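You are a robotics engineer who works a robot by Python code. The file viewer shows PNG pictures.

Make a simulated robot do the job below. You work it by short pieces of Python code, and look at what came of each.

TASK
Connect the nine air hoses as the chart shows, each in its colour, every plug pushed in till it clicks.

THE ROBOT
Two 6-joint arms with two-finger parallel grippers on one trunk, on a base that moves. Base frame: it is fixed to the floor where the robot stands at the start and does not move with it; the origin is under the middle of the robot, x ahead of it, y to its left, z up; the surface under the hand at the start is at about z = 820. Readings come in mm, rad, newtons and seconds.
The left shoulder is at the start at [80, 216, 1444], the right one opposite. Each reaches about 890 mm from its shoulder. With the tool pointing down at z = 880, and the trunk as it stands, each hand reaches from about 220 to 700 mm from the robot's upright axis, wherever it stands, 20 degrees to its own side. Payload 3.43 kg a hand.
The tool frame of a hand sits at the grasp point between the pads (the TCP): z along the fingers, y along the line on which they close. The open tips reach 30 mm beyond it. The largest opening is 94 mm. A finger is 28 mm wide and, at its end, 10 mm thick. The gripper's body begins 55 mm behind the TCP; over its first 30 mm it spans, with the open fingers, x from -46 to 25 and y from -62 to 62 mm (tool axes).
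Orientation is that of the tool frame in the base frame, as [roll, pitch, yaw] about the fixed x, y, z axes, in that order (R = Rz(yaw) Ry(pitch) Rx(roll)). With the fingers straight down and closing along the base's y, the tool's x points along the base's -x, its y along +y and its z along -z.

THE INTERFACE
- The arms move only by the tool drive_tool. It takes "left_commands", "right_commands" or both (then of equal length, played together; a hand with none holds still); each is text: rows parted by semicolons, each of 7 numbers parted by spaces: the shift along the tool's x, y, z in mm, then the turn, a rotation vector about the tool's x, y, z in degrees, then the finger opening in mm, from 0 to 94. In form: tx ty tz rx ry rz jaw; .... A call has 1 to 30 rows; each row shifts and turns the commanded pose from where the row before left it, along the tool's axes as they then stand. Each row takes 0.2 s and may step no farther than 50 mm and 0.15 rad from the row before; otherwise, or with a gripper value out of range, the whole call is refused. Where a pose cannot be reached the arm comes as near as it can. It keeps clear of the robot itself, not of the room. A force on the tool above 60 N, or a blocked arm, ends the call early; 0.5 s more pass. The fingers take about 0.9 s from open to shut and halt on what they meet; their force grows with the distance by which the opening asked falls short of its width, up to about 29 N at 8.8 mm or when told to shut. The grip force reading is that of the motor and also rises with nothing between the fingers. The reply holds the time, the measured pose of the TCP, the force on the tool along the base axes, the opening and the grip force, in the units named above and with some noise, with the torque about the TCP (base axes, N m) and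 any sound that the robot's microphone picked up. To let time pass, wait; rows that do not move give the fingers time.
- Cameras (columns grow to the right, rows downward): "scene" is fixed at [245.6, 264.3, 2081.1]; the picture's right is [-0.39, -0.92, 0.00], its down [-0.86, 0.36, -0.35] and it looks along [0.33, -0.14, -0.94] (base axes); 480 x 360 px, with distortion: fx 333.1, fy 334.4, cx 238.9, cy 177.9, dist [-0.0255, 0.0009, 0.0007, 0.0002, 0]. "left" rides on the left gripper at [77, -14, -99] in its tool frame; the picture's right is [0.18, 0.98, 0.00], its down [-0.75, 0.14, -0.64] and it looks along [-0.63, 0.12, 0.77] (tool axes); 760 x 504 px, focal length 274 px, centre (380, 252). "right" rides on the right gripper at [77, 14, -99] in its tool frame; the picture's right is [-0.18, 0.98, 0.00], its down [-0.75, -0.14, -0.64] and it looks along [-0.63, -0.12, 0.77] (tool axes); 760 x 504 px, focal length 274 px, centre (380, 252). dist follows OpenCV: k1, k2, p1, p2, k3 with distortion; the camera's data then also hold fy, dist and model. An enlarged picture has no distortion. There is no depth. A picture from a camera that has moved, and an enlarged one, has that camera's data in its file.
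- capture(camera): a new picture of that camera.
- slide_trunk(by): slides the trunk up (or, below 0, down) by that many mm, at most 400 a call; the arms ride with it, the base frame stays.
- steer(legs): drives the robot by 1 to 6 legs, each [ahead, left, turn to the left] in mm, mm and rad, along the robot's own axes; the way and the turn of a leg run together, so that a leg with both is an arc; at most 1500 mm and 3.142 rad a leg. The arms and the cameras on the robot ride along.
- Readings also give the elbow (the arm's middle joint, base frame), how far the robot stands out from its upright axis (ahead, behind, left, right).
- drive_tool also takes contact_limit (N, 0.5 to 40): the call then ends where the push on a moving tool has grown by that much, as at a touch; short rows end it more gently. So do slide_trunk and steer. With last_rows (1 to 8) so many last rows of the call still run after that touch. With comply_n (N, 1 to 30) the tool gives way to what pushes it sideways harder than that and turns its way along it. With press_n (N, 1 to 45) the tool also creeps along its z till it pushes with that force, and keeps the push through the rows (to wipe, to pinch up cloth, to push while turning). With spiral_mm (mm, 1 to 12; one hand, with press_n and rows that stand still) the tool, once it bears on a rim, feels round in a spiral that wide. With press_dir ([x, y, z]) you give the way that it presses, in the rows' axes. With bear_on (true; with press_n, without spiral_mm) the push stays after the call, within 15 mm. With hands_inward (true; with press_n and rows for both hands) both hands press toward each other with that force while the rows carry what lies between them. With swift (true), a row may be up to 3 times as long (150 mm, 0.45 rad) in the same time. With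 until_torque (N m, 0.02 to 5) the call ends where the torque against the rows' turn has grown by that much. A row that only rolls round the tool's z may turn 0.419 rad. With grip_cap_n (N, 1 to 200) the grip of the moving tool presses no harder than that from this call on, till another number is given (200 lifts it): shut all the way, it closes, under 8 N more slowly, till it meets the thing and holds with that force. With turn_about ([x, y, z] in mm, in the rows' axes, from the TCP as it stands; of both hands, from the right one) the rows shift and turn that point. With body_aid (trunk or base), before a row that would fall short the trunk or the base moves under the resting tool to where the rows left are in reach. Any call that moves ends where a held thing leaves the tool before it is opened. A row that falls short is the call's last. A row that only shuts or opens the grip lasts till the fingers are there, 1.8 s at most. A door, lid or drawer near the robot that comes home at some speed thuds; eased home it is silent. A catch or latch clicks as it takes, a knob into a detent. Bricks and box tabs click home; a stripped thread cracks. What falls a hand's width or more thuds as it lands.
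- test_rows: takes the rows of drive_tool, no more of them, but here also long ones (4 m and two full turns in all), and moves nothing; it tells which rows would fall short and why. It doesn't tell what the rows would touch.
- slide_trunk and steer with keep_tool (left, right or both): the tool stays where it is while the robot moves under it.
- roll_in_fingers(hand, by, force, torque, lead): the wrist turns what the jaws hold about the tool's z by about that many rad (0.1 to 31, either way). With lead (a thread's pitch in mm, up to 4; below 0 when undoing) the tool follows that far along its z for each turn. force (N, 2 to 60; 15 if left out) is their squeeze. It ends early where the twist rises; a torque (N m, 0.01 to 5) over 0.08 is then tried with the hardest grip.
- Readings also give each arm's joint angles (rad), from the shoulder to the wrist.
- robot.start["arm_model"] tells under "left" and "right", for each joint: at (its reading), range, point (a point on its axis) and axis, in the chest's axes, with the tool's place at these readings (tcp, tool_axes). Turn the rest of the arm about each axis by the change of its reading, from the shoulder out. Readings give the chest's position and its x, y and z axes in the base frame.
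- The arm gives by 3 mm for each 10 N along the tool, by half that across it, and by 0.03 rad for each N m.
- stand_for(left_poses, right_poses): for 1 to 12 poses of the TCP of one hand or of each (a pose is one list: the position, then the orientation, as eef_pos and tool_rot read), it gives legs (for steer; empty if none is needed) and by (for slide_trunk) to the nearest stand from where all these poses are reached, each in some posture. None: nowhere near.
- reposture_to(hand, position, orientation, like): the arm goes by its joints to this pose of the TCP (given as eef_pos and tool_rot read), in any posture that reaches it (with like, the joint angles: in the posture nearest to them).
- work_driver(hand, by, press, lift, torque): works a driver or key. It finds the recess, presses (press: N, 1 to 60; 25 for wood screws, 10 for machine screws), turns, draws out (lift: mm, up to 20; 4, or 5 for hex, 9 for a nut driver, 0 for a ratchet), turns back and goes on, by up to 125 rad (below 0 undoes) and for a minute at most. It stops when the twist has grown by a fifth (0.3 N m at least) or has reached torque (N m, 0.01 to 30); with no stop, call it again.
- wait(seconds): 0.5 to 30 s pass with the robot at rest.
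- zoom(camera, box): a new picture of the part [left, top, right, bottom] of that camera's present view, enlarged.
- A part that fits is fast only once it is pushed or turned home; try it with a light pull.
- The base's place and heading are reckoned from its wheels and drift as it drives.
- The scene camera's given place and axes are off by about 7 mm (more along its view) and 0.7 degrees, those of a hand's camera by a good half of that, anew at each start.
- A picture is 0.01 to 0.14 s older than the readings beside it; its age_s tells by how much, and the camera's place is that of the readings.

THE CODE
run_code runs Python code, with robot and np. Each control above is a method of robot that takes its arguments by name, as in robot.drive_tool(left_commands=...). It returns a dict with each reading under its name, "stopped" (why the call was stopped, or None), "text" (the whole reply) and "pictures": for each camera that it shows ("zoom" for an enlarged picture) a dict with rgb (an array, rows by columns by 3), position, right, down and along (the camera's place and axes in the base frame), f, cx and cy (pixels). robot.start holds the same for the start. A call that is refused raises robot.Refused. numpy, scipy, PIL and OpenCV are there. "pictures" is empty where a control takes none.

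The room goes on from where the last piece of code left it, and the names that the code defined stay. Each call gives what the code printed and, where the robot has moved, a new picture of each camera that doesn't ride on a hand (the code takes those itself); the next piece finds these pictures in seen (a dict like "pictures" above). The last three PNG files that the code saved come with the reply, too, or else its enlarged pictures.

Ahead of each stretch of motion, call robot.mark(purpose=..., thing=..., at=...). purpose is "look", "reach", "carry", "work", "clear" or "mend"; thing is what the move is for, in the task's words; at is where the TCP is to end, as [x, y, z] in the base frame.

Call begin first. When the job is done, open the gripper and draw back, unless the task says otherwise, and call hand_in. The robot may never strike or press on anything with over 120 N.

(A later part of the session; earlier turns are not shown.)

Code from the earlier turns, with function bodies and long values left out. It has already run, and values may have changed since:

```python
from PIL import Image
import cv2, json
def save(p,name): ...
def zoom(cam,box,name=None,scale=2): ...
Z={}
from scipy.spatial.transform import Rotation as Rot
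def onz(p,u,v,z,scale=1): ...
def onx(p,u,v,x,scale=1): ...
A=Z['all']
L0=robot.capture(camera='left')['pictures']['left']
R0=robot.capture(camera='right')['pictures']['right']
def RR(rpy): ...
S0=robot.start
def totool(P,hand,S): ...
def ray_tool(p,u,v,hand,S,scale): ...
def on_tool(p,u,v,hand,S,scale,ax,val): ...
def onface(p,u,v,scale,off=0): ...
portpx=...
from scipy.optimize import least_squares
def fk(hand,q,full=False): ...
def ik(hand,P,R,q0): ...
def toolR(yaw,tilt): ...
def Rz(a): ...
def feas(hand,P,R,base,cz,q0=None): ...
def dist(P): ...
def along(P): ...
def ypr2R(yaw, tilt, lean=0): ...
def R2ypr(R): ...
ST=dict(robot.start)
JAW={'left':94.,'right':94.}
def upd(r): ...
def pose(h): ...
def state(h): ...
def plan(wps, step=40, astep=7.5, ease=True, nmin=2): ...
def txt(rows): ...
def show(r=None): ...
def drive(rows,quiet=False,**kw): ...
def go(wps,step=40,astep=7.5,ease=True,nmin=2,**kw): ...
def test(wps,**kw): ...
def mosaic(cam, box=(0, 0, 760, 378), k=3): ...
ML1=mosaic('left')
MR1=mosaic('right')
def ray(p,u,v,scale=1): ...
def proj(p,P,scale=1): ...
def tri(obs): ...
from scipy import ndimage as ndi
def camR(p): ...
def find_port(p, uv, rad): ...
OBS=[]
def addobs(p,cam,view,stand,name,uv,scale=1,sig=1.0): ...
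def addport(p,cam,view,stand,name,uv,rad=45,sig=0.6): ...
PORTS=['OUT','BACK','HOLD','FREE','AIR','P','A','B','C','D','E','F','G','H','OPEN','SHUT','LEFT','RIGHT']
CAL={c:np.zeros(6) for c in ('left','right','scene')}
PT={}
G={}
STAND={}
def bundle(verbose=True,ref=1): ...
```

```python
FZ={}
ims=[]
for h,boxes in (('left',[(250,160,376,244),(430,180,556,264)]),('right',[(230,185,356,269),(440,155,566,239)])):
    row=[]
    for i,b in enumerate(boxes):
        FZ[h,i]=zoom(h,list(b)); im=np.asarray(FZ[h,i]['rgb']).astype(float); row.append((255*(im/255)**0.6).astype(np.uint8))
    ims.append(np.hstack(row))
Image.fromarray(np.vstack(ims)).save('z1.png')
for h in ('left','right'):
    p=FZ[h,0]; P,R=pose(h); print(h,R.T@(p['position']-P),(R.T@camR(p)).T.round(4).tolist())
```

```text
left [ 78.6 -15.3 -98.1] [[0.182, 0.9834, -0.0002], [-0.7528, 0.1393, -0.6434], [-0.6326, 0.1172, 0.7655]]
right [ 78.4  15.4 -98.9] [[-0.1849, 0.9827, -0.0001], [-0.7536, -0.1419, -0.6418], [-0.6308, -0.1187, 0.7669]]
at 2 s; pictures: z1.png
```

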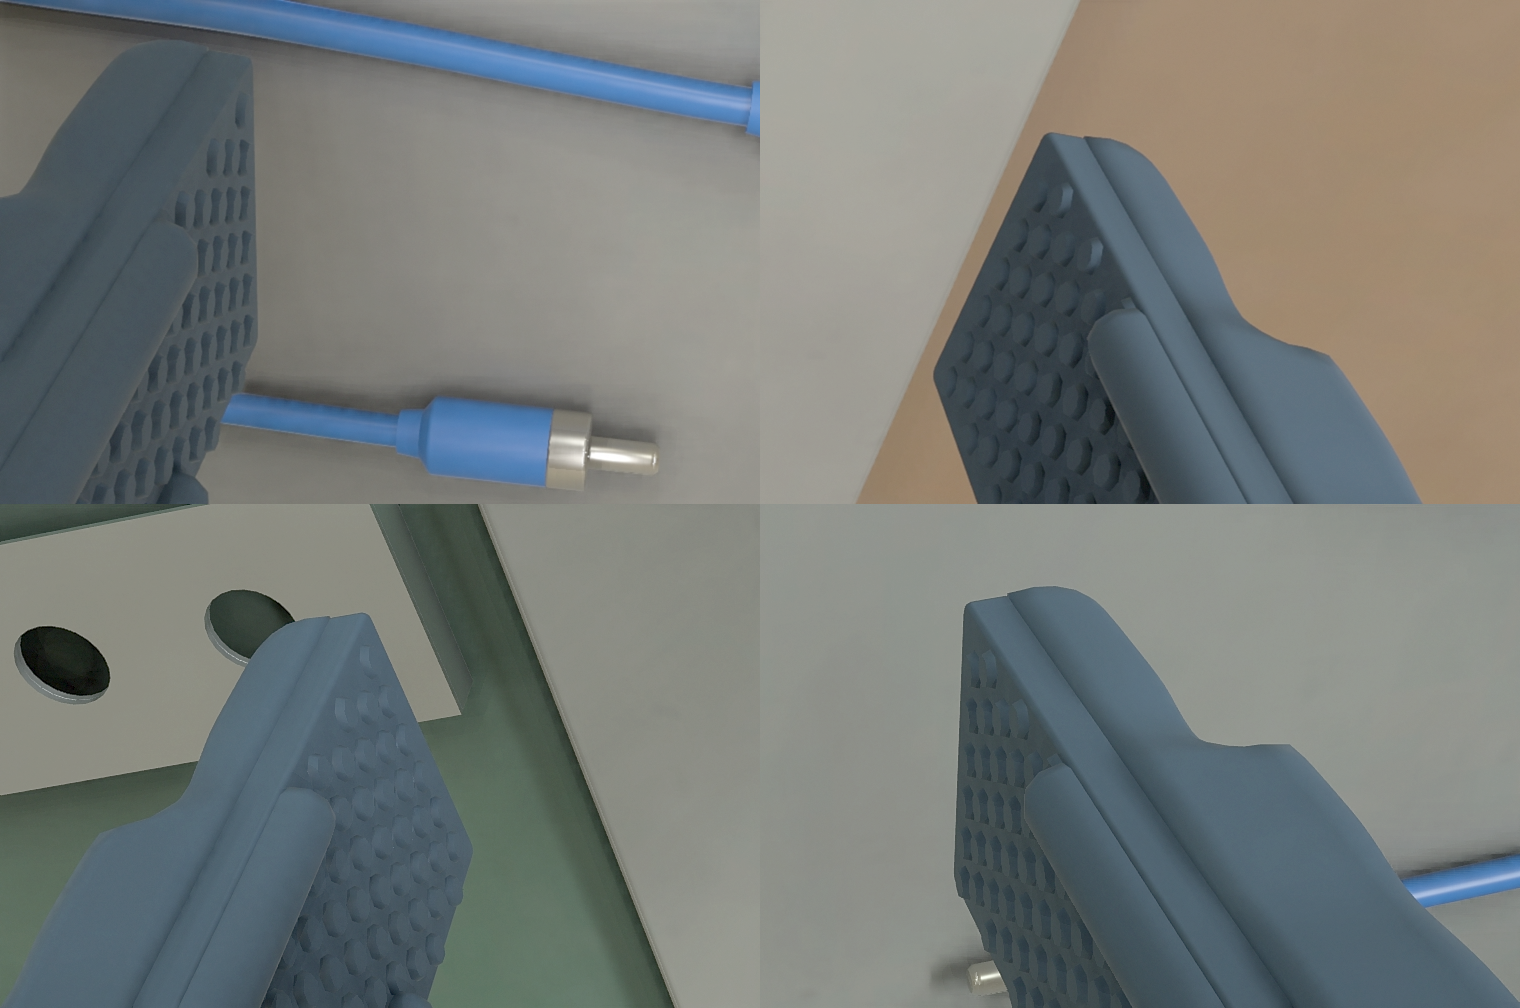

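```python
for h,p in (('left',L0),('right',R0)):
    print(h,totool(p['position'],h,S0),(RR(S0[h+'_tool_rot']).T@camR(p)).T.round(4).tolist())
def orth(M): u,_,v=np.linalg.svd(M); return u@v
MOUNT={'left':(np.array([77.,-14,-99]),orth(np.array([[0.1843,0.9829,0],[-0.7536,0.1414,-0.6419],[-0.6309,0.1183,0.7668]]).T)),
       'right':(np.array([77.,14,-99]),orth(np.array([[-0.1843,0.9829,0],[-0.7536,-0.1414,-0.6419],[-0.6309,-0.1183,0.7668]]).T))}
FOBS=[]  # hand, sign y, feature id, xy, sigma
def addf(h,p,sy,fid,uv,sig):
    FOBS.append((h,sy,fid,np.array([(uv[0]+.5-p['cx'])/p['f'],(uv[1]+.5-p['cy'])/p['f']]),sig/p['f']))
addf('left',FZ['left',0],-1,0,(253,57),2); addf('left',FZ['left',0],-1,1,(258,335),4); addf('left',FZ['left',0],-1,2,(208,49),2)
addf('left',FZ['left',1],1,0,(1046-760,131),2); addf('left',FZ['left',1],1,1,(932-760,376),3); addf('left',FZ['left',1],1,2,(1084-760,136),2)
addf('right',FZ['right',0],-1,0,(368,612-504),2); addf('right',FZ['right',0],-1,1,(473,853-504),3); addf('right',FZ['right',0],-1,2,(329,616-504),2)
addf('right',FZ['right',1],1,0,(964-760,603-504),2); addf('right',FZ['right',1],1,1,(954-760,878-504),4); addf('right',FZ['right',1],1,2,(1008-760,593-504),2)
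for h,p,cs in (('left',ML1,[(650,958),(920,988),(1500,1051),(1712,1074)]),('right',MR1,[(641,1066),(848,1044),(1407,982),(1665,953)])):
    for c,sy,fid in zip(cs,(-1,-1,1,1),(3,4,4,3)): addf(h,p,sy,fid,c,1.5)
FP=np.array([[14,47,30],[-14,47,30],[14,52,30],[25,37,-62],[25,20,-62.]])
def bundle(verbose=True,ref=1):
    global FP
    names=sorted({o[3] for o in OBS}); views=sorted({o[1] for o in OBS if o[0]!='scene'}); stands=sorted({o[2] for o in OBS}-{ref})
    for n in names:
        if n not in PT:
            o=[o for o in OBS if o[3]==n][0]; d=o[5]@np.r_[o[6],1]; z=891 if n in PORTS else 855; PT[n]=o[4]+d*(z-o[4][2])/d[2]
    g0=[G.get(k,v) for k,v in dict(zt=849,zp=891,zs=858,x0=785,sl=-0.063,pitch=33).items()]
    x0=np.r_[np.concatenate([CAL[c] for c in CAL]),g0,FP.ravel(),np.zeros(3*len(stands)),np.zeros(6*len(views)),np.concatenate([PT[n] for n in names])]
    ci=np.array([list(CAL).index(o[0]) for o in OBS]); ni=np.array([names.index(o[3]) for o in OBS]); vi=np.array([views.index(o[1]) if o[0]!='scene' else -1 for o in OBS]); si=np.array([stands.index(o[2]) if o[2]!=ref else -1 for o in OBS])
    Pc=np.array([o[4] for o in OBS]); Rc=np.array([o[5] for o in OBS]); XY=np.array([o[6] for o in OBS]); SG=np.array([o[7] for o in OBS])
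    fc=np.array([list(CAL).index(o[0]) for o in FOBS]); fs=np.array([[1,o[1],1] for o in FOBS]); fi=np.array([o[2] for o in FOBS]); fxy=np.array([o[3] for o in FOBS]); fsg=np.array([o[4] for o in FOBS]); fP=np.array([MOUNT[o[0]][0] for o in FOBS]); fR=np.array([MOUNT[o[0]][1] for o in FOBS])
    ip=[names.index(n) for n in PORTS]; it=[i for i,n in enumerate(names) if n.startswith('t_')]; ic=[i for i,n in enumerate(names) if n.startswith('c_')]; iv=[names.index(n) for n in 'PABCDEFGH']
    def un(x):
        c=x[:18].reshape(3,6); g=x[18:24]; fp=x[24:39].reshape(5,3); i=39; s=x[i:i+3*len(stands)].reshape(-1,3); i+=s.size; v=x[i:i+6*len(views)].reshape(-1,6); i+=v.size
        return c,g,fp,s,v,x[i:].reshape(-1,3)
    def f(x,raw=False):
        c,g,fp,s,v,P=un(x); v2=np.vstack([v,np.zeros(6)]); s2=np.vstack([s,np.zeros(3)])[si]
        Q=P[ni]; Q=Rot.from_rotvec(np.c_[0*s2[:,:2],s2[:,2]/1000]).apply(Q-[80,165,0])+[80,165,0]+np.c_[s2[:,:2],0*s2[:,0]]
        e=c[ci]+v2[vi]; q=np.einsum('nji,nj->ni',Rc,Q-Pc)-e[:,:3]; q=Rot.from_rotvec(-e[:,3:]/1000).apply(q)
        r=(q[:,:2]/q[:,2:]-XY)/SG[:,None]
        e=c[fc]; q=np.einsum('nji,nj->ni',fR,fp[fi]*fs-fP)-e[:,:3]; q=Rot.from_rotvec(-e[:,3:]/1000).apply(q); rf=(q[:,:2]/q[:,2:]-fxy)/fsg[:,None]
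        if raw: return r,rf
        r=np.sign(r)*np.sqrt(8*(np.sqrt(1+r*r/4)-1))
        pr=[rf.ravel(),(c[:2]/[2.5,2.5,2.5,6,6,6]).ravel(),c[2]/[6,6,12,10,10,10],(s/[4,4,6]).ravel(),(v/VS).ravel(),
            [(fp[0,0]+fp[1,0])/1.0,(fp[0,2]-fp[1,2])/0.5,(fp[0,1]-fp[1,1])/0.3,(fp[0,1]-47.3)/1.0,(fp[0,2]-30)/1.5,(fp[0,0]-14)/1.0,(fp[2,2]-fp[0,2])/1.5,(fp[3,0]-fp[4,0])/0.1,(fp[3,2]-fp[4,2])/0.1,(fp[3,0]-25)/2],
            (P[ip,2]-g[1])/0.15,(P[ip,0]-g[3]-g[4]*P[ip,1])/0.15,(P[it,2]-g[2])/0.7,(P[ic,2]-g[0])/0.5,(P[ic,0]-g[3]-g[4]*P[ic,1])/1.0,(-np.diff(P[iv,1])-g[5])/0.05]
        return np.concatenate([r.ravel()]+pr)
    s_=least_squares(f,x0,x_scale='jac',max_nfev=60); c,g,fp,s,v,P=un(s_.x); FP=fp
    for i,k in enumerate(CAL): CAL[k]=c[i]
    G.update(zip(['zt','zp','zs','x0','sl','pitch'],g)); PT.update(zip(names,P)); STAND.update(zip(stands,s)); G['views']=dict(zip(views,v))
    r,rf=f(s_.x,True); sd=np.sqrt(np.diag(np.linalg.pinv(s_.jac.T@s_.jac)))
    if verbose:
        for i,k in enumerate(CAL): print(k,CAL[k],'+-',sd[6*i:6*i+6])
        print({k:round(float(G[k]),3) for k in ['zt','zp','zs','x0','sl','pitch']},sd[18:21],STAND,'rms',np.sqrt((r**2).mean()).round(2),np.sqrt((rf**2).mean()).round(2),'cost',round(s_.cost,1)); print(FP.tolist() and FP.round(1).tolist())
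        print('big',[(o[1],o[3],x.round(1).tolist()) for o,x in zip(OBS,r) if np.abs(x).max()>3])
VS=np.array([.6,.6,.6,1.5,1.5,1.5])
bundle()
for n in PT: print(n,PT[n],end='; ')
```

```text
left [ 76.9 -16.  -99.2] [[0.1837, 0.983, -0.0003], [-0.7537, 0.1407, -0.642], [-0.631, 0.1182, 0.7668]]
right [ 76.6  13.3 -99.2] [[-0.1853, 0.9827, 0.0005], [-0.7526, -0.1416, -0.6432], [-0.6319, -0.1195, 0.7657]]
left [-1.8  0.3  1.7  2.  -1.8 -1.8] +- [0.3 0.9 1.5 3.4 1.8 1. ]
right [-2.6 -0.3 -1.  -0.8  6.8  2.1] +- [0.3 0.9 1.5 3.5 1.7 1.1]
scene [-1.3 -4.1 -3.4 -5.8 -4.2 -7. ] +- [4.6 5.  2.3 3.8 3.5 2.1]
{'zt': 851.401, 'zp': 895.122, 'zs': 857.323, 'x0': 788.154, 'sl': -0.07, 'pitch': 32.917} [1.9 1.8 1.9] {0: array([-0.1, -1.4,  1.8])} rms 0.4 0.33 cost 21.4
[[13.8, 47.8, 29.9], [-13.6, 47.9, 29.9], [14.0, 51.4, 30.0], [24.3, 39.6, -64.1], [24.3, 21.7, -64.2]]
big []
A [769.2 268.7 895.1]; AIR [762.  371.9 895.1]; B [771.6 235.8 895.1]; BACK [749.1 555.1 895.1]; C [773.9 202.9 895.1]; D [776.2 169.9 895.1]; E [778.5 137.  895.1]; F [780.8 104.1 895.1]; FREE [756.9 443.7 895.1]; G [783.1  71.2 895.1]; H [785.4  38.3 895.2]; HOLD [754.1 483.6 895.1]; LEFT [ 800.6 -176.9  895.1]; OPEN [791.  -40.5 895.1]; OUT [745.2 611.2 895.1]; P [767.  301.6 895.1]; RIGHT [ 804.4 -230.5  895.1]; SHUT [794.4 -88.5 895.1]; c_gripL [790.3 -15.5 851.3]; c_pushL [743.5 637.  851.4]; c_pushR [751.6 528.9 851.5]; c_swL [ 799.2 -150.6  851.6]; c_swR [ 806.2 -256.7  851.4]; c_valveL [765.9 323.6 851.4]; c_valveR [787.7  16.9 851.2]; t_b1L [672.6 540.8 857.3]; t_b1R [ 748.4 -161.4  857.4]; t_b2L [598.5 588.2 857.3]; t_b2R [ 654.1 -115.4  857.3]; t_b3L [574.9 404.3 857.3]; t_b3R [ 635.8 -300.8  857.3]; t_b7L [439.5 519.9 857.3]; t_b7R [ 486.2 -183.6  857.3]; t_y4L [537.2 592.  857.4]; t_y4R [ 587.  -112.2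  857.1]; t_y5L [500.9 417.3 857.3]; t_y5R [ 549.3 -288.   857.4]; t_y6L [463.2 601.1 857.4]; t_y6R [509.  -99.7 857.3]; t_y8L [350.5 567.1 857.3]; t_y8R [ 400.3 -135.1  857.3];
at 2 s; pictures: none, as the robot has not moved
```

```python
TILT=17.; BY=4.0
def udir(yaw): return np.array([np.cos(np.radians(yaw)),np.sin(np.radians(yaw)),0])
pl=PT['t_b1L']-38.5*udir(94); pr=PT['t_b1R']-38.5*udir(-86)
w={'left':[[pl[0],pl[1],1005,94,TILT,0,34]],'right':[[pr[0]-6,pr[1],1005,-86,TILT,4,34]]}
test(w)
robot.mark(purpose='reach',thing='blue hose for valves A to gripper OPEN',at=[pl[0],pl[1],930])
r=go(w)
r=upd(robot.slide_trunk(by=-70)); show(r); print(ST['chest position'],ST['left_joint angles'],ST['right_joint angles'])
for h in ('left','right'):
    p=robot.capture(camera=h)['pictures'][h]; save(p,h[0]+'.png'); print(totool(p['position'],h,ST))
```

```text
14 every row is in reach
left pos [ 675.1  505.2 1004.3] ypr [93.7 17.   0.1] F [-1.0, -0.6, -0.5] w 33.6 g 0.0
right pos [ 740.8 -119.4 1004.7] ypr [-86.1  17.2   4. ] F [0.4, -0.1, -0.7] w 34.1 g 0.0
t 6.2 stopped: None ["left joints allow a turn about the tool's z of: [4.363, -1.396]", "right joints allow a turn about the tool's z of: [1.571, -4.363]"]
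left pos [675.8 506.  934.1] ypr [93.7 17.   0.2] F [-0.4, -0.6, -0.3] w 33.6 g 0.1
right pos [ 741.4 -119.5  935.2] ypr [-86.1  17.2   4. ] F [0.2, 0.4, -0.2] w 34.1 g 0.1
t 7.6 stopped: None []
[77.0, 167.1, 1373.9] [0.047, 0.559, 0.0, 1.267, -0.305, -1.805, 1.452] [0.093, 0.6, 0.0, 1.197, -0.293, -1.691, 1.431]
[ 78.4 -15.1 -99.3]
[ 76.3  13.8 -99.4]
at 8 s; pictures: scene, l.png, r.png
```

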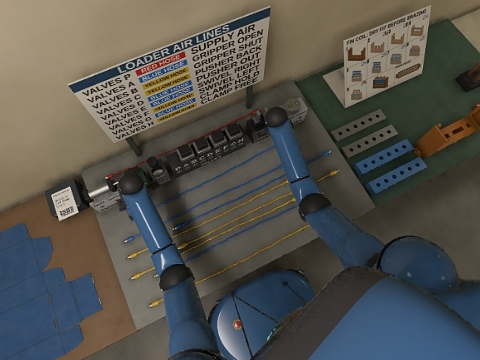

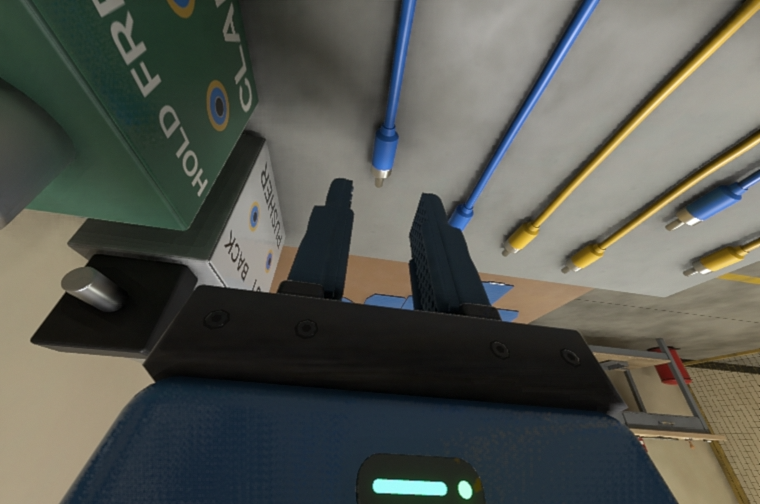

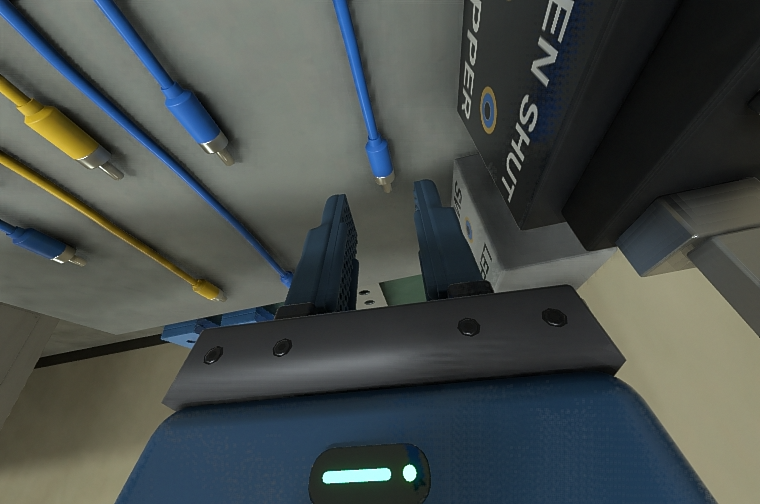

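```python
def corr(p,cam):
    q=dict(p); R=camR(p); c=CAL[cam]; q['position']=np.array(p['position'])+R@c[:3]; R2=R@Rot.from_rotvec(c[3:]/1000).as_matrix()
    q['right'],q['down'],q['along']=R2.T; return q
def toolpose(p,cam):
    mp,mR=MOUNT[cam]; R=orth(camR(p))@mR.T; return np.array(p['position'])-R@mp,R
def cap(cam): return robot.capture(camera=cam)['pictures'][cam]
def zoom_at(cam,P,base=None,k=6):
    base=base or cap(cam); uv=proj(corr(base,cam),P); W,H=(760,504) if cam!='scene' else (480,360); w,h=W//k,H//k
    x=int(np.clip(uv[0]-w/2,0,W-w)); y=int(np.clip(uv[1]-h/2,0,H-h))
    return zoom(cam,[x,y,x+w,y+h])
def ports_in(cam,view,names,stand=1,base=None,add=True):
    base=base or cap(cam); out={}
    for n in names:
        c=corr(base,cam)
        if (PT[n]-c['position'])@c['along']<20: continue
        uv=proj(c,PT[n])
        if not(8<uv[0]<752 and 8<uv[1]<496): continue
        p=zoom_at(cam,PT[n],base); c=corr(p,cam); uv=proj(c,PT[n]); rad=int(13*p['f']/((PT[n]-c['position'])@c['along']))+15
        r=find_port(p,uv,rad)
        if r is None: print('no',n); continue
        # true centre: circle fit on the face plane
        nf=np.array([1,-G['sl'],0]); nf/=np.linalg.norm(nf); ey=np.cross([0,0,1],nf); pts=[]
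        for u,v in r[1][::4]:
            o,d=ray(c,u,v); X=o+d*((PT[n]-o)@nf)/(d@nf)-PT[n]; pts.append([X@ey,X[2]])
        pts=np.array(pts); e=cv2.fitEllipse(pts.astype(np.float32)); Cw=PT[n]+e[0][0]*ey+[0,0,e[0][1]]
        print(view,n,'off (left,up) %.2f %.2f dia %.2f %.2f'%(*e[0],*e[1])); out[n]=Cw
        if add and abs(e[1][0]/e[1][1]-1)<0.12: addobs(p,cam,view,stand,n,proj(c,Cw),1,1.5)
    return out
ports_in('left','L2',['OUT','BACK','HOLD']); ports_in('right','R2',['SHUT','LEFT','RIGHT'])
zl=zoom_at('left',PT['t_b1L']-25*udir(94),k=5); zr=zoom_at('right',PT['t_b1R']-25*udir(-86),k=5)
Image.fromarray(np.hstack([zl['rgb'],zr['rgb']])).save('z1.png')
print(proj(corr(zl,'left'),PT['t_b1L']),proj(corr(zr,'right'),PT['t_b1R']))
```

```text
L2 OUT off (left,up) -5.03 2.34 dia 12.74 13.48
L2 BACK off (left,up) -3.59 2.43 dia 13.26 13.58
L2 HOLD off (left,up) -2.16 2.58 dia 13.43 13.60
R2 SHUT off (left,up) 3.53 5.30 dia 13.17 13.42
R2 LEFT off (left,up) 7.67 5.50 dia 12.70 13.25
no RIGHT
[348.2 398.9] [415.4 391.7]
at 8 s; pictures: z1.png
```

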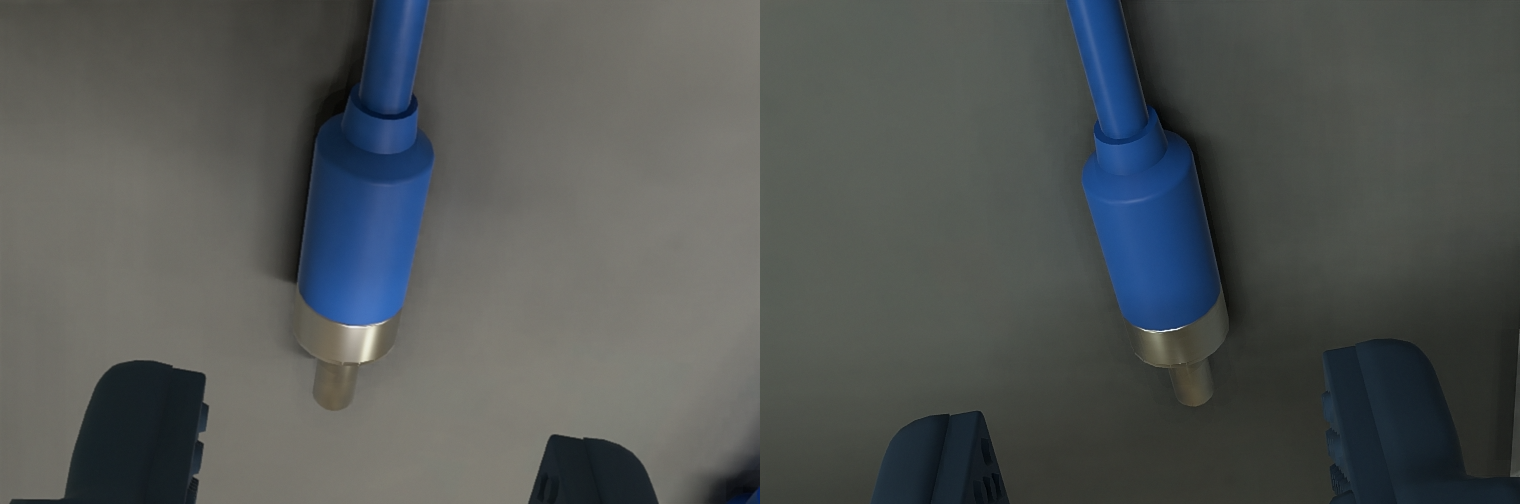

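```python
addobs(zl,'left','L2',1,'t_b1L',(334,394),1,3); addobs(zr,'right','R2',1,'t_b1R',(433,391),1,3)
zs={}
for cam,n in (('left','y4L'),('left','y6L'),('right','b2R'),('right','y4R')):
    zs[n]=zoom_at(cam,PT['t_'+n]-10*udir(94 if cam=='left' else -86),k=6)
Image.fromarray(np.vstack([np.hstack([zs['y4L']['rgb'],zs['y6L']['rgb']]),np.hstack([zs['b2R']['rgb'],zs['y4R']['rgb']])])).save('z1.png')
bundle()
```

```text
left [-1.9  0.3  2.1 -0.  -1.3 -2.1] +- [0.2 0.9 0.9 2.4 1.5 1. ]
right [-2.5 -0.2 -0.6 -2.9  6.4  2.4] +- [0.2 0.9 0.9 2.5 1.3 1. ]
scene [-1.3 -4.2 -4.  -5.1 -4.6 -7.4] +- [4.5 5.  1.8 3.8 3.4 1.9]
{'zt': 851.47, 'zp': 895.216, 'zs': 857.291, 'x0': 789.745, 'sl': -0.071, 'pitch': 32.937} [1.3 1.2 1.3] {0: array([-0.4, -1.3,  1.7])} rms 0.38 0.34 cost 23.2
[[13.7, 47.5, 29.2], [-13.6, 47.6, 29.1], [13.8, 51.0, 29.2], [24.1, 39.4, -64.1], [24.1, 21.6, -64.1]]
big []
at 8 s; pictures: z1.png
```

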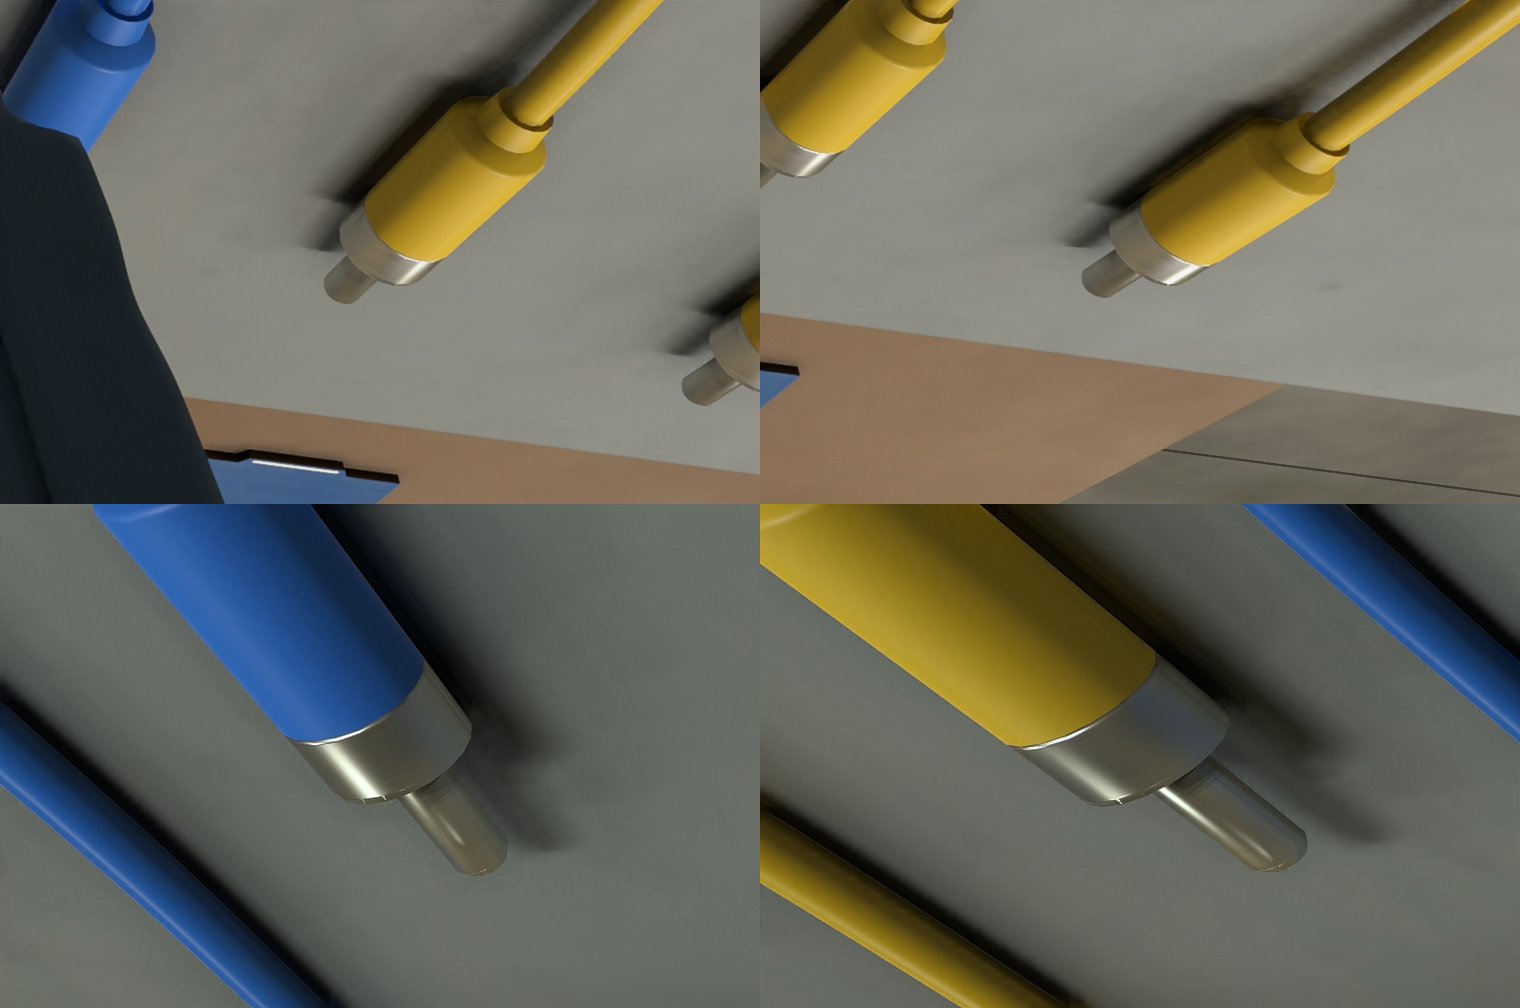

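```python
addobs(zs['y4L'],'left','L2',1,'t_y4L',(341,289),1,3); addobs(zs['y6L'],'left','L2',1,'t_y6L',(339,283),1,3)
addobs(zs['b2R'],'right','R2',1,'t_b2R',(482,351),1,4); addobs(zs['y4R'],'right','R2',1,'t_y4R',(519,345),1,4)
bundle()
def cmask(rgb,col):
    im=cv2.GaussianBlur(np.asarray(rgb).astype(np.float32),(0,0),0.8); R_,G_,B_=im[...,0],im[...,1],im[...,2]; s=im.sum(2)+25
    if col=='blue': return ((B_-R_)/s>0.17)&((B_-G_)/s>0.11)
    if col=='yellow': return ((R_+G_)/2-B_)/s>0.22
    return (R_-G_)/s>0.25
PR,PLEN,COLL,STEM=7.0,21.0,7.0,13.0
def axisv(yaw,pit): return np.cos(np.radians(pit))*udir(yaw)+[0,0,np.sin(np.radians(pit))]
def outline(C,a,o,r,L):
    v=o-C; v=v-(v@a)*a; D=np.linalg.norm(v); e1=v/D; e2=np.cross(a,e1); th=np.arccos(r/D)
    ss=np.linspace(0.04,0.94,16)*L
    pts=[C-ss[:,None]*a+r*(np.cos(th)*e1+sg*np.sin(th)*e2) for sg in (1,-1)]
    t=np.linspace(-1.15,1.15,16); pts.append(C+r*(np.cos(t)[:,None]*e1+np.sin(t)[:,None]*e2))
    return np.vstack(pts)
def fitplug(p,cam,col,C0,yaw0,pit0=0,zsig=0.3,pitsig=0.5,r=None,free_r=False,draw=True,extra=None,search=True):
    c=corr(p,cam); m=cmask(p['rgb'],col); m=ndi.binary_opening(m,iterations=2); m=ndi.binary_fill_holes(m)
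    sdf=np.where(m,-(ndi.distance_transform_edt(m)-.5),ndi.distance_transform_edt(~m)-.5)
    def f(x,raw=False):
        rr=x[5] if free_r else PR
        uv=proj(c,outline(x[:3],axisv(x[3],x[4]),c['position'],rr,PLEN)); d=ndi.map_coordinates(sdf,[uv[:,1],uv[:,0]],order=1,mode='nearest')
        if raw: return d
        d=np.sign(d)*np.sqrt(2*(np.sqrt(1+d*d/1.5)-1))
        return np.r_[d,(x[2]-C0[2])/zsig,(x[4]-pit0)/pitsig,(x[5]-PR)/(5 if free_r else .01),(x[3]-yaw0)/30,extra(x) if extra else []]
    best=None; a=udir(yaw0); b=udir(yaw0+90)
    for da,db in ([(i,j) for i in (-8,0,8) for j in (-6,0,6)] if search else [(0,0)]):
        s=least_squares(f,np.r_[np.array(C0)+da*a+db*b,yaw0,pit0,PR],diff_step=None,x_scale=1.0,max_nfev=40)
        if best is None or s.cost<best.cost: best=s
    x=best.x; d=f(x,True); im=np.asarray(p['rgb']).copy()
    if draw:
        a=axisv(x[3],x[4]); rr=x[5] if free_r else PR
        for u,v in proj(c,outline(x[:3],a,c['position'],rr,PLEN)): cv2.circle(im,(int(round(u)),int(round(v))),1,(0,255,0),-1)
        e1=np.cross(a,[0,0,1]); e1/=np.linalg.norm(e1); e2=np.cross(a,e1); t=np.linspace(0,6.283,24)
        for s_,r_ in ((COLL,rr),(COLL+STEM,3),(-PLEN,rr)):
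            for u,v in proj(c,x[:3]+s_*a+r_*(np.cos(t)[:,None]*e1+np.sin(t)[:,None]*e2)): cv2.circle(im,(int(round(u)),int(round(v))),1,(255,0,255),-1)
    return x,np.median(np.abs(d)),np.abs(d).max(),im
ims=[]
for p,cam,col,n,yw in ((zl,'left','blue','b1L',94),(zr,'right','blue','b1R',-86),(zs['y4L'],'left','yellow','y4L',94),(FZ['left',0],'left','blue','b1L',94)):
    C0=PT['t_'+n]-20*udir(yw); C0[2]=G['zt']+7
    x,e,mx,im=fitplug(p,cam,col,C0,yw,free_r=True); print(n,x.round(2).tolist(),round(e,2),round(mx,2),PT['t_'+n]); ims.append(im)
Image.fromarray(np.vstack([np.hstack(ims[:2]),np.hstack(ims[2:])])).save('z1.png')
```

```text
left [-1.9  0.5  1.9  0.2 -1.2 -2. ] +- [0.2 0.8 0.8 2.2 1.5 1. ]
right [-2.5 -0.1 -0.8 -2.7  6.2  2.4] +- [0.2 0.9 0.8 2.4 1.3 1. ]
scene [-0.6 -4.7 -4.4 -5.4 -5.1 -7.5] +- [4.4 5.  1.8 3.7 3.3 1.8]
{'zt': 851.515, 'zp': 895.242, 'zs': 857.67, 'x0': 789.774, 'sl': -0.071, 'pitch': 32.95} [1.3 1.2 1.2] {0: array([-0.4, -1.1,  1.8])} rms 0.39 0.34 cost 25.3
[[13.7, 47.5, 29.0], [-13.6, 47.6, 29.0], [13.9, 51.0, 29.0], [24.0, 39.5, -64.3], [24.0, 21.6, -64.4]]
big []
b1L [676.76, 521.7, 858.51, 96.39, -0.08, 6.9] 0.3 1.19 [674.4 541.1 857.4]
b1R [742.23, -145.29, 858.48, -83.52, -0.21, -0.0] 0.23 0.64 [ 750.1 -161.9  857.7]
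y4L [541.37, 571.53, 858.49, 94.32, -0.24, 7.14] 0.32 2.17 [538.3 592.3 857.6]
b1L [675.05, 522.01, 858.52, 95.79, -0.08, 6.98] 0.23 0.64 [674.4 541.1 857.4]
at 8 s; pictures: z1.png
```

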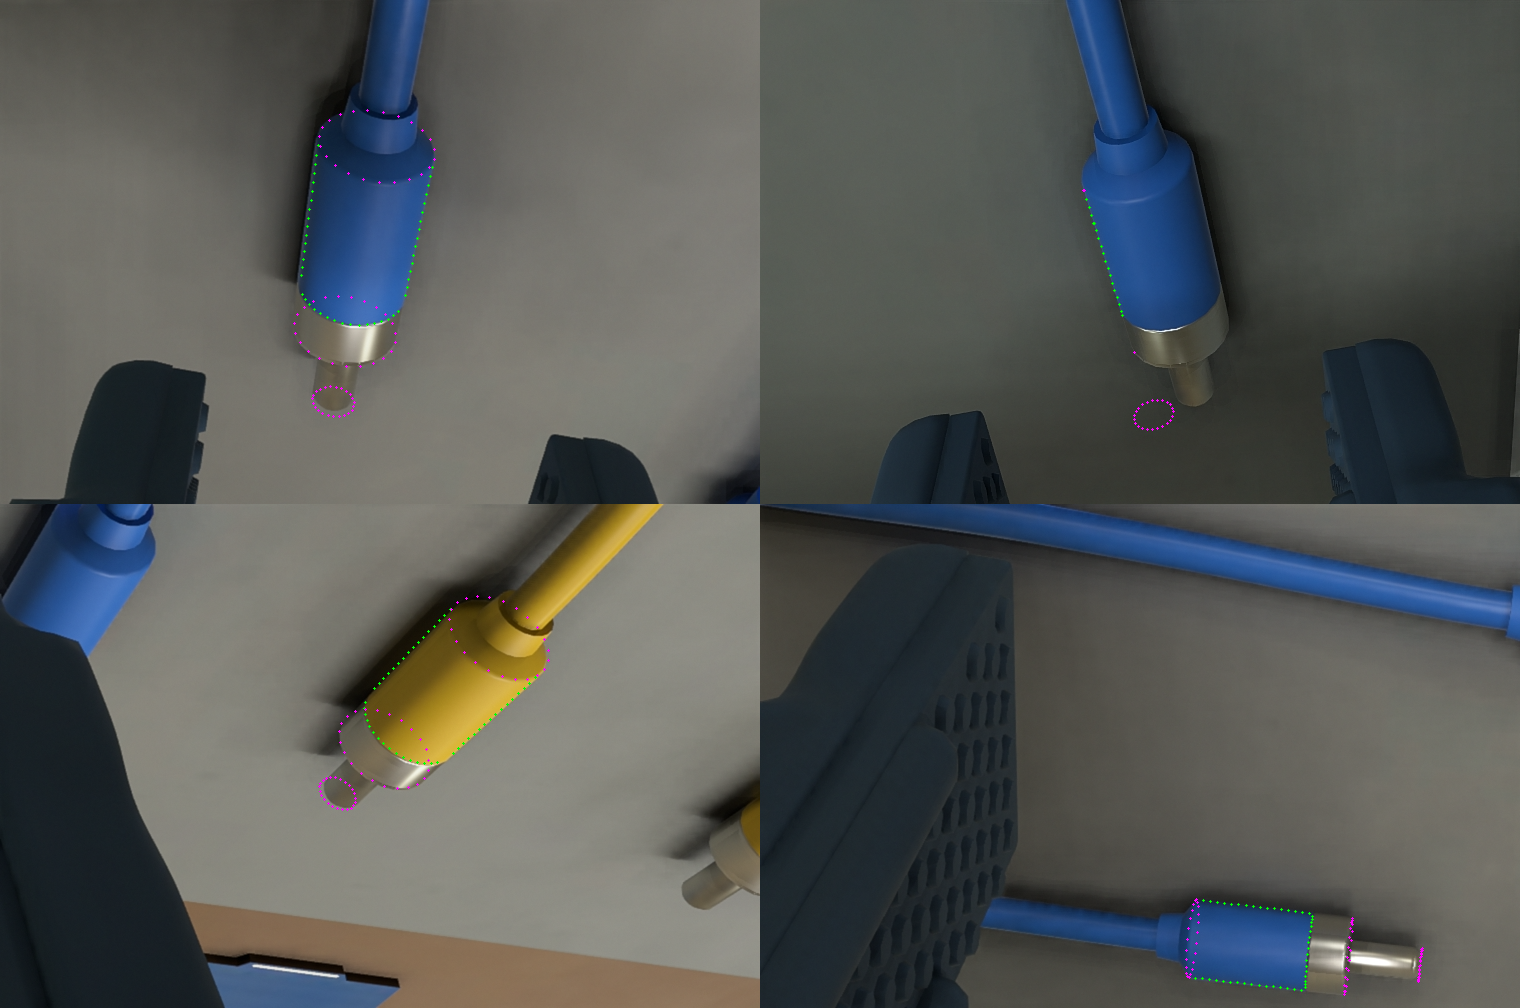

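```python
STEM=12.3
print({k:v.round(1).tolist() for k,v in G['views'].items()})
def sync(h,p):
    P,R=toolpose(p,h); ST[h+'_eef_pos']=P.tolist(); ST[h+'_tool_rot']=Rot.from_matrix(R).as_euler('xyz').tolist()
def see_plug(h,col,C0,yaw0,k=5):
    C0=np.array([C0[0],C0[1],G['zt']+7]); p=zoom_at(h,C0-6*udir(yaw0),k=k); sync(h,p)
    x,e,mx,im=fitplug(p,h,col,C0,yaw0); print(h,'plug',x[:5].round(2).tolist(),'err',round(e,2),round(mx,2)); return x,im
def grasp_pose(x,lean=0,jaw=30,tilt=TILT,dz=0,back=18.5):
    R=ypr2R(x[3],tilt,0); off=-back*udir(x[3])+[0,0,-7+0.7+30*np.cos(np.radians(tilt))+14*np.sin(np.radians(tilt))+dz+abs(np.sin(np.radians(lean)))*20]
    off=Rot.from_rotvec(udir(x[3])*np.radians(lean)).apply(off)
    return [*(x[:3]+off),x[3],tilt,lean,jaw]
xl,i1=see_plug('left','blue',PT['t_b1L']-20*udir(96),96); xr,i2=see_plug('right','blue',PT['t_b1R']-20*udir(-84),-84)
gl=grasp_pose(xl); gr=grasp_pose(xr,lean=4); print(gl,gr)
up=lambda g,d,jaw=None:[g[0],g[1],g[2]+d,g[3],g[4],g[5],g[6] if jaw is None else jaw]
robot.mark(purpose='reach',thing='blue hose for valves A to gripper OPEN',at=gl[:3])
r=go({'left':[up(gl,12),gl],'right':[up(gr,12),gr]},step=14)
xl2,i1=see_plug('left','blue',xl,xl[3],k=4); xr2,i2=see_plug('right','blue',xr,xr[3],k=4)
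for h,x in (('left',xl2),('right',xr2)): print(h,'in tool',totool(x[:3],h,ST),state(h))
Image.fromarray(np.hstack([i1,i2])).save('z1.png')
```

```text
{'L0': [-0.2, -0.1, 0.4, 0.1, -0.5, 0.0], 'L1': [0.2, 0.3, -0.2, -0.3, 0.6, -0.8], 'L2': [0.1, -0.0, -0.0, -0.0, -0.1, 0.1], 'R0': [0.1, -0.2, -0.3, 0.3, 1.5, -0.5], 'R1': [-0.4, 0.4, 0.4, -1.1, -1.6, -0.1], 'R2': [-0.5, -0.2, -0.2, 0.5, -1.0, 0.1]}
left plug [676.69, 521.92, 858.13, 96.45, -0.01] err 0.71 1.17
right plug [748.95, -143.0, 858.34, -83.76, 0.02] err 0.4 1.03
[np.float64(678.7653495708187), np.float64(503.5358261836689), np.float64(884.613068655604), np.float64(96.45351401483244), 17.0, 0, 30] [np.float64(745.001834502423), np.float64(-124.8168332628467), np.float64(886.1540860497879), np.float64(-83.75980002439863), 17.0, 4, 30]
left pos [677.1 505.1 884.3] ypr [96.9 16.9 -0.1] F [0.1, 0.6, -0.1] w 29.9 g 0.1
right pos [ 743.8 -124.3  885.3] ypr [-83.9  17.2   4. ] F [0.1, 0.6, -0.2] w 30.1 g 0.0
t 9.2 stopped: None ["left joints allow a turn about the tool's z of: [4.538, -1.396]", "right joints allow a turn about the tool's z of: [1.571, -4.363]"]
left plug [677.14, 523.01, 858.16, 96.64, 0.07] err 0.46 1.05
right plug [748.03, -141.5, 858.08, -83.25, -0.09] err 0.6 2.8
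left in tool [-10.1  -0.8  31.1] [678.5 504.4 885.   96.9  16.8  -0.1  30. ]
right in tool [-8.9  0.8 32. ] [ 743.3 -123.8  885.9  -84.    17.3    4.1   30. ]
at 9 s; pictures: scene, z1.png
```

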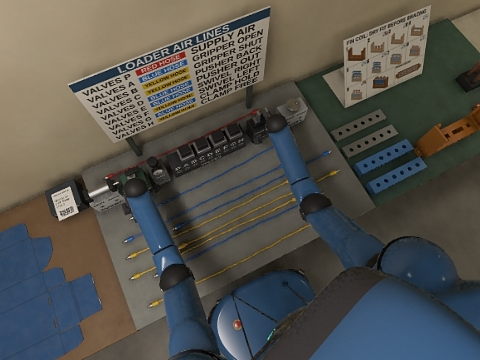

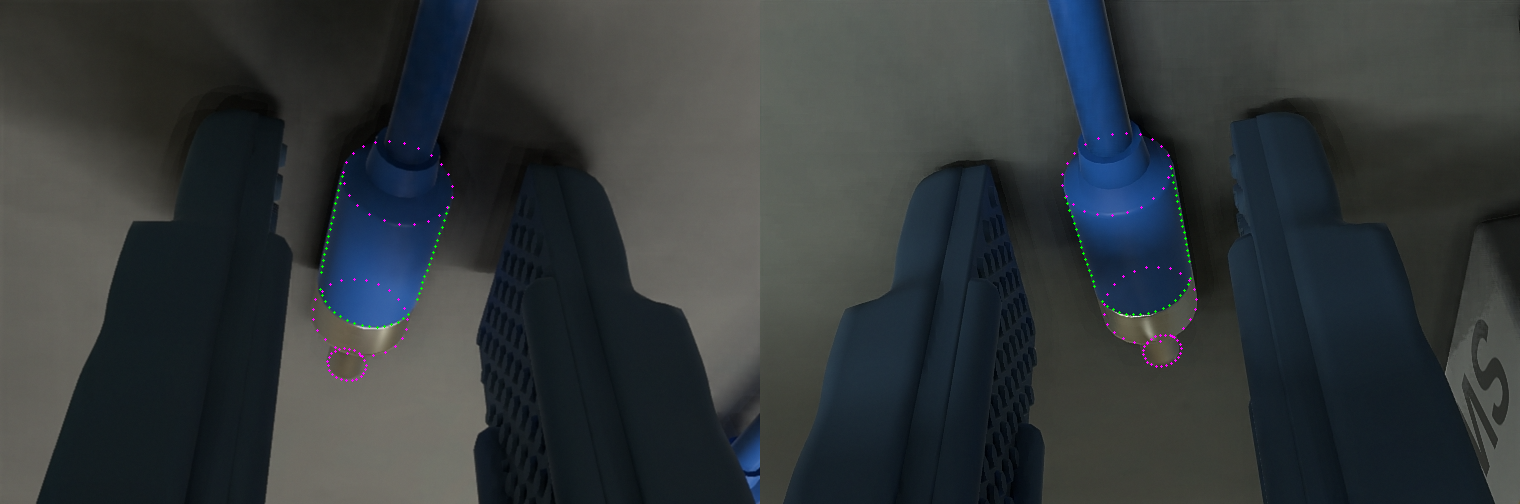

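```python
def rel(h,d=(0,0,0),jaw=None):  # one row: a shift given in base axes
    P,R=pose(h); return np.r_[R.T@np.array(d,float),0,0,0,JAW[h] if jaw is None else jaw]
r=drive({h:[rel(h,(0,0,-0.8),22),rel(h,jaw=0)] for h in ('left','right')})
xl3,i1=see_plug('left','blue',xl2,xl2[3],k=4); xr3,i2=see_plug('right','blue',xr2,xr2[3],k=4)
for h,x in (('left',xl3),('right',xr3)): print(h,'in tool',totool(x[:3],h,ST),state(h))
Image.fromarray(np.hstack([i1,i2])).save('z1.png')
```

```text
left pos [676.3 503.8 882.2] ypr [96.9 16.9 -0. ] F [0.5, 0.2, -0.2] w 12.8 g 29.0
right pos [ 743.7 -124.   884.9] ypr [-83.9  17.2   4. ] F [-0.9, -0.5, 0.2] w 13.2 g 28.8
t 11.0 stopped: None ["left joints allow a turn about the tool's z of: [4.538, -1.396]", "right joints allow a turn about the tool's z of: [1.571, -4.363]"]
left plug [672.43, 516.75, 858.18, 104.94, 0.2] err 2.37 22.51
right plug [745.31, -141.32, 858.14, -87.3, -0.15] err 2.28 21.92
left in tool [-5.2  2.7 28.9] [676.7 503.9 884.4  96.9  16.8  -0.    0. ]
right in tool [-9.1 -1.8 31.4] [ 743.3 -123.4  885.5  -84.    17.3    4.1    0. ]
at 11 s; pictures: scene, z1.png
```

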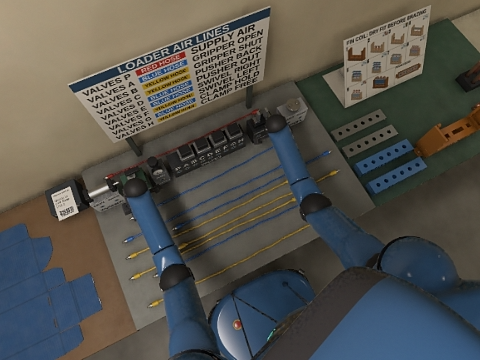

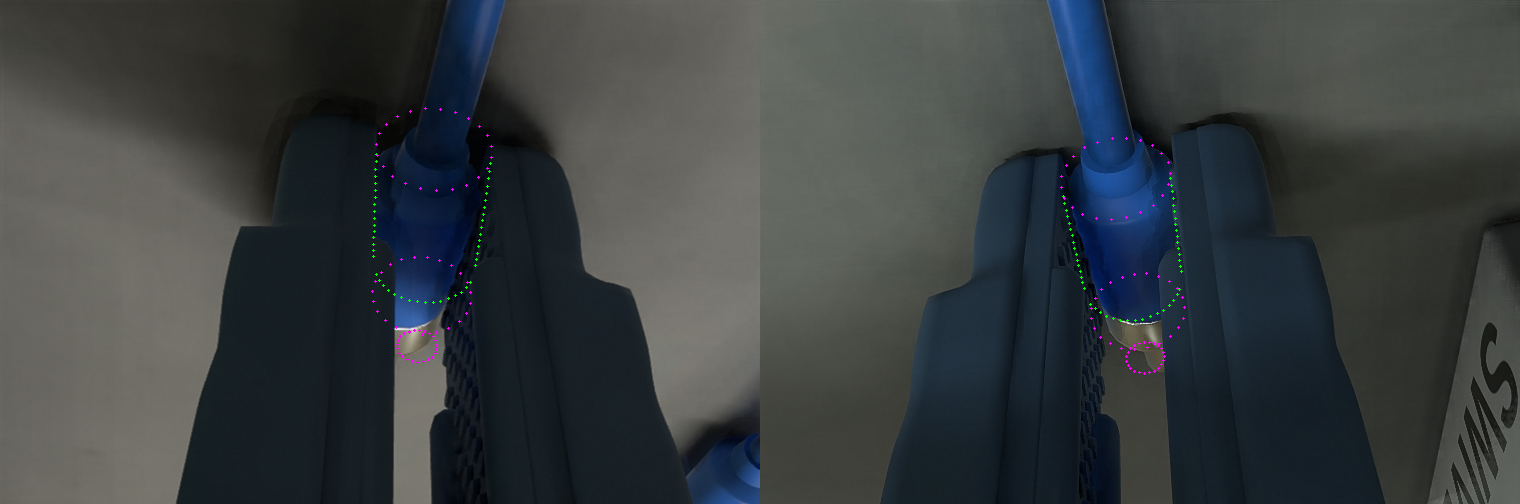

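```python
HOLD={'left':dict(C=np.array([-10.3,0,30.3]),tilt=17.0,col='blue'),'right':dict(C=np.array([-9.1,0,31.2]),tilt=17.2,col='blue')}
def hand_axis(h): t=np.radians(HOLD[h]['tilt']); return np.array([-np.cos(t),0,np.sin(t)])
def tip_tool(h): return HOLD[h]['C']+(COLL+STEM)*hand_axis(h)
BY=np.degrees(np.arctan(-G['sl']))
def port_pose(h,n,gap,dz=0,dy=0,jaw=0,lean=0):
    R=ypr2R(BY,HOLD[h]['tilt'],lean); P=PT[n]-gap*udir(BY)+dy*udir(BY+90)+[0,0,dz]-R@tip_tool(h)
    return [*P,BY,HOLD[h]['tilt'],lean,jaw]
def inhand_pic(h): return zoom(h,[317,140,443,224])
IH={h:inhand_pic(h) for h in ('left','right')}
sl_,sr_=state('left'),state('right')
pl=port_pose('left','A',22,dz=3); pr=port_pose('right','OPEN',22,dz=3)
w={'left':[[sl_[0]-8,sl_[1]-8,sl_[2]+35,sl_[3]-3,17,0,0],[625,390,955,50,17,0,0],[660,275,945,12,17,0,0],pl],
   'right':[[sr_[0]-12,sr_[1]+6,sr_[2]+35,sr_[3]+3,17,4,0],[655,-85,955,-42,17,2,0],[682,-50,945,-4,17,0,0],pr]}
test(w)
robot.mark(purpose='carry',thing='blue hose to valves A and gripper OPEN',at=pl[:3])
r=go(w)
for h in ('left','right'): save(cap(h),h[0]+'.png')
zoom('scene',[110,110,310,260],'z1.png')
```

```text
15 every row is in reach
left pos [710.6 264.3 923.5] ypr [ 3.8 17.   0. ] F [0.7, -0.3, 0.2] w 12.8 g 29.5
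right pos [734.1 -46.3 923.9] ypr [ 4.2 17.1  0.4] F [0.2, -1.0, 0.1] w 13.2 g 29.4
t 14.5 stopped: None ["left joints allow a turn about the tool's z of: [3.316, -2.618]", "right joints allow a turn about the tool's z of: [2.967, -2.793]"]
at 15 s; pictures: scene, l.png, r.png, z1.png
```

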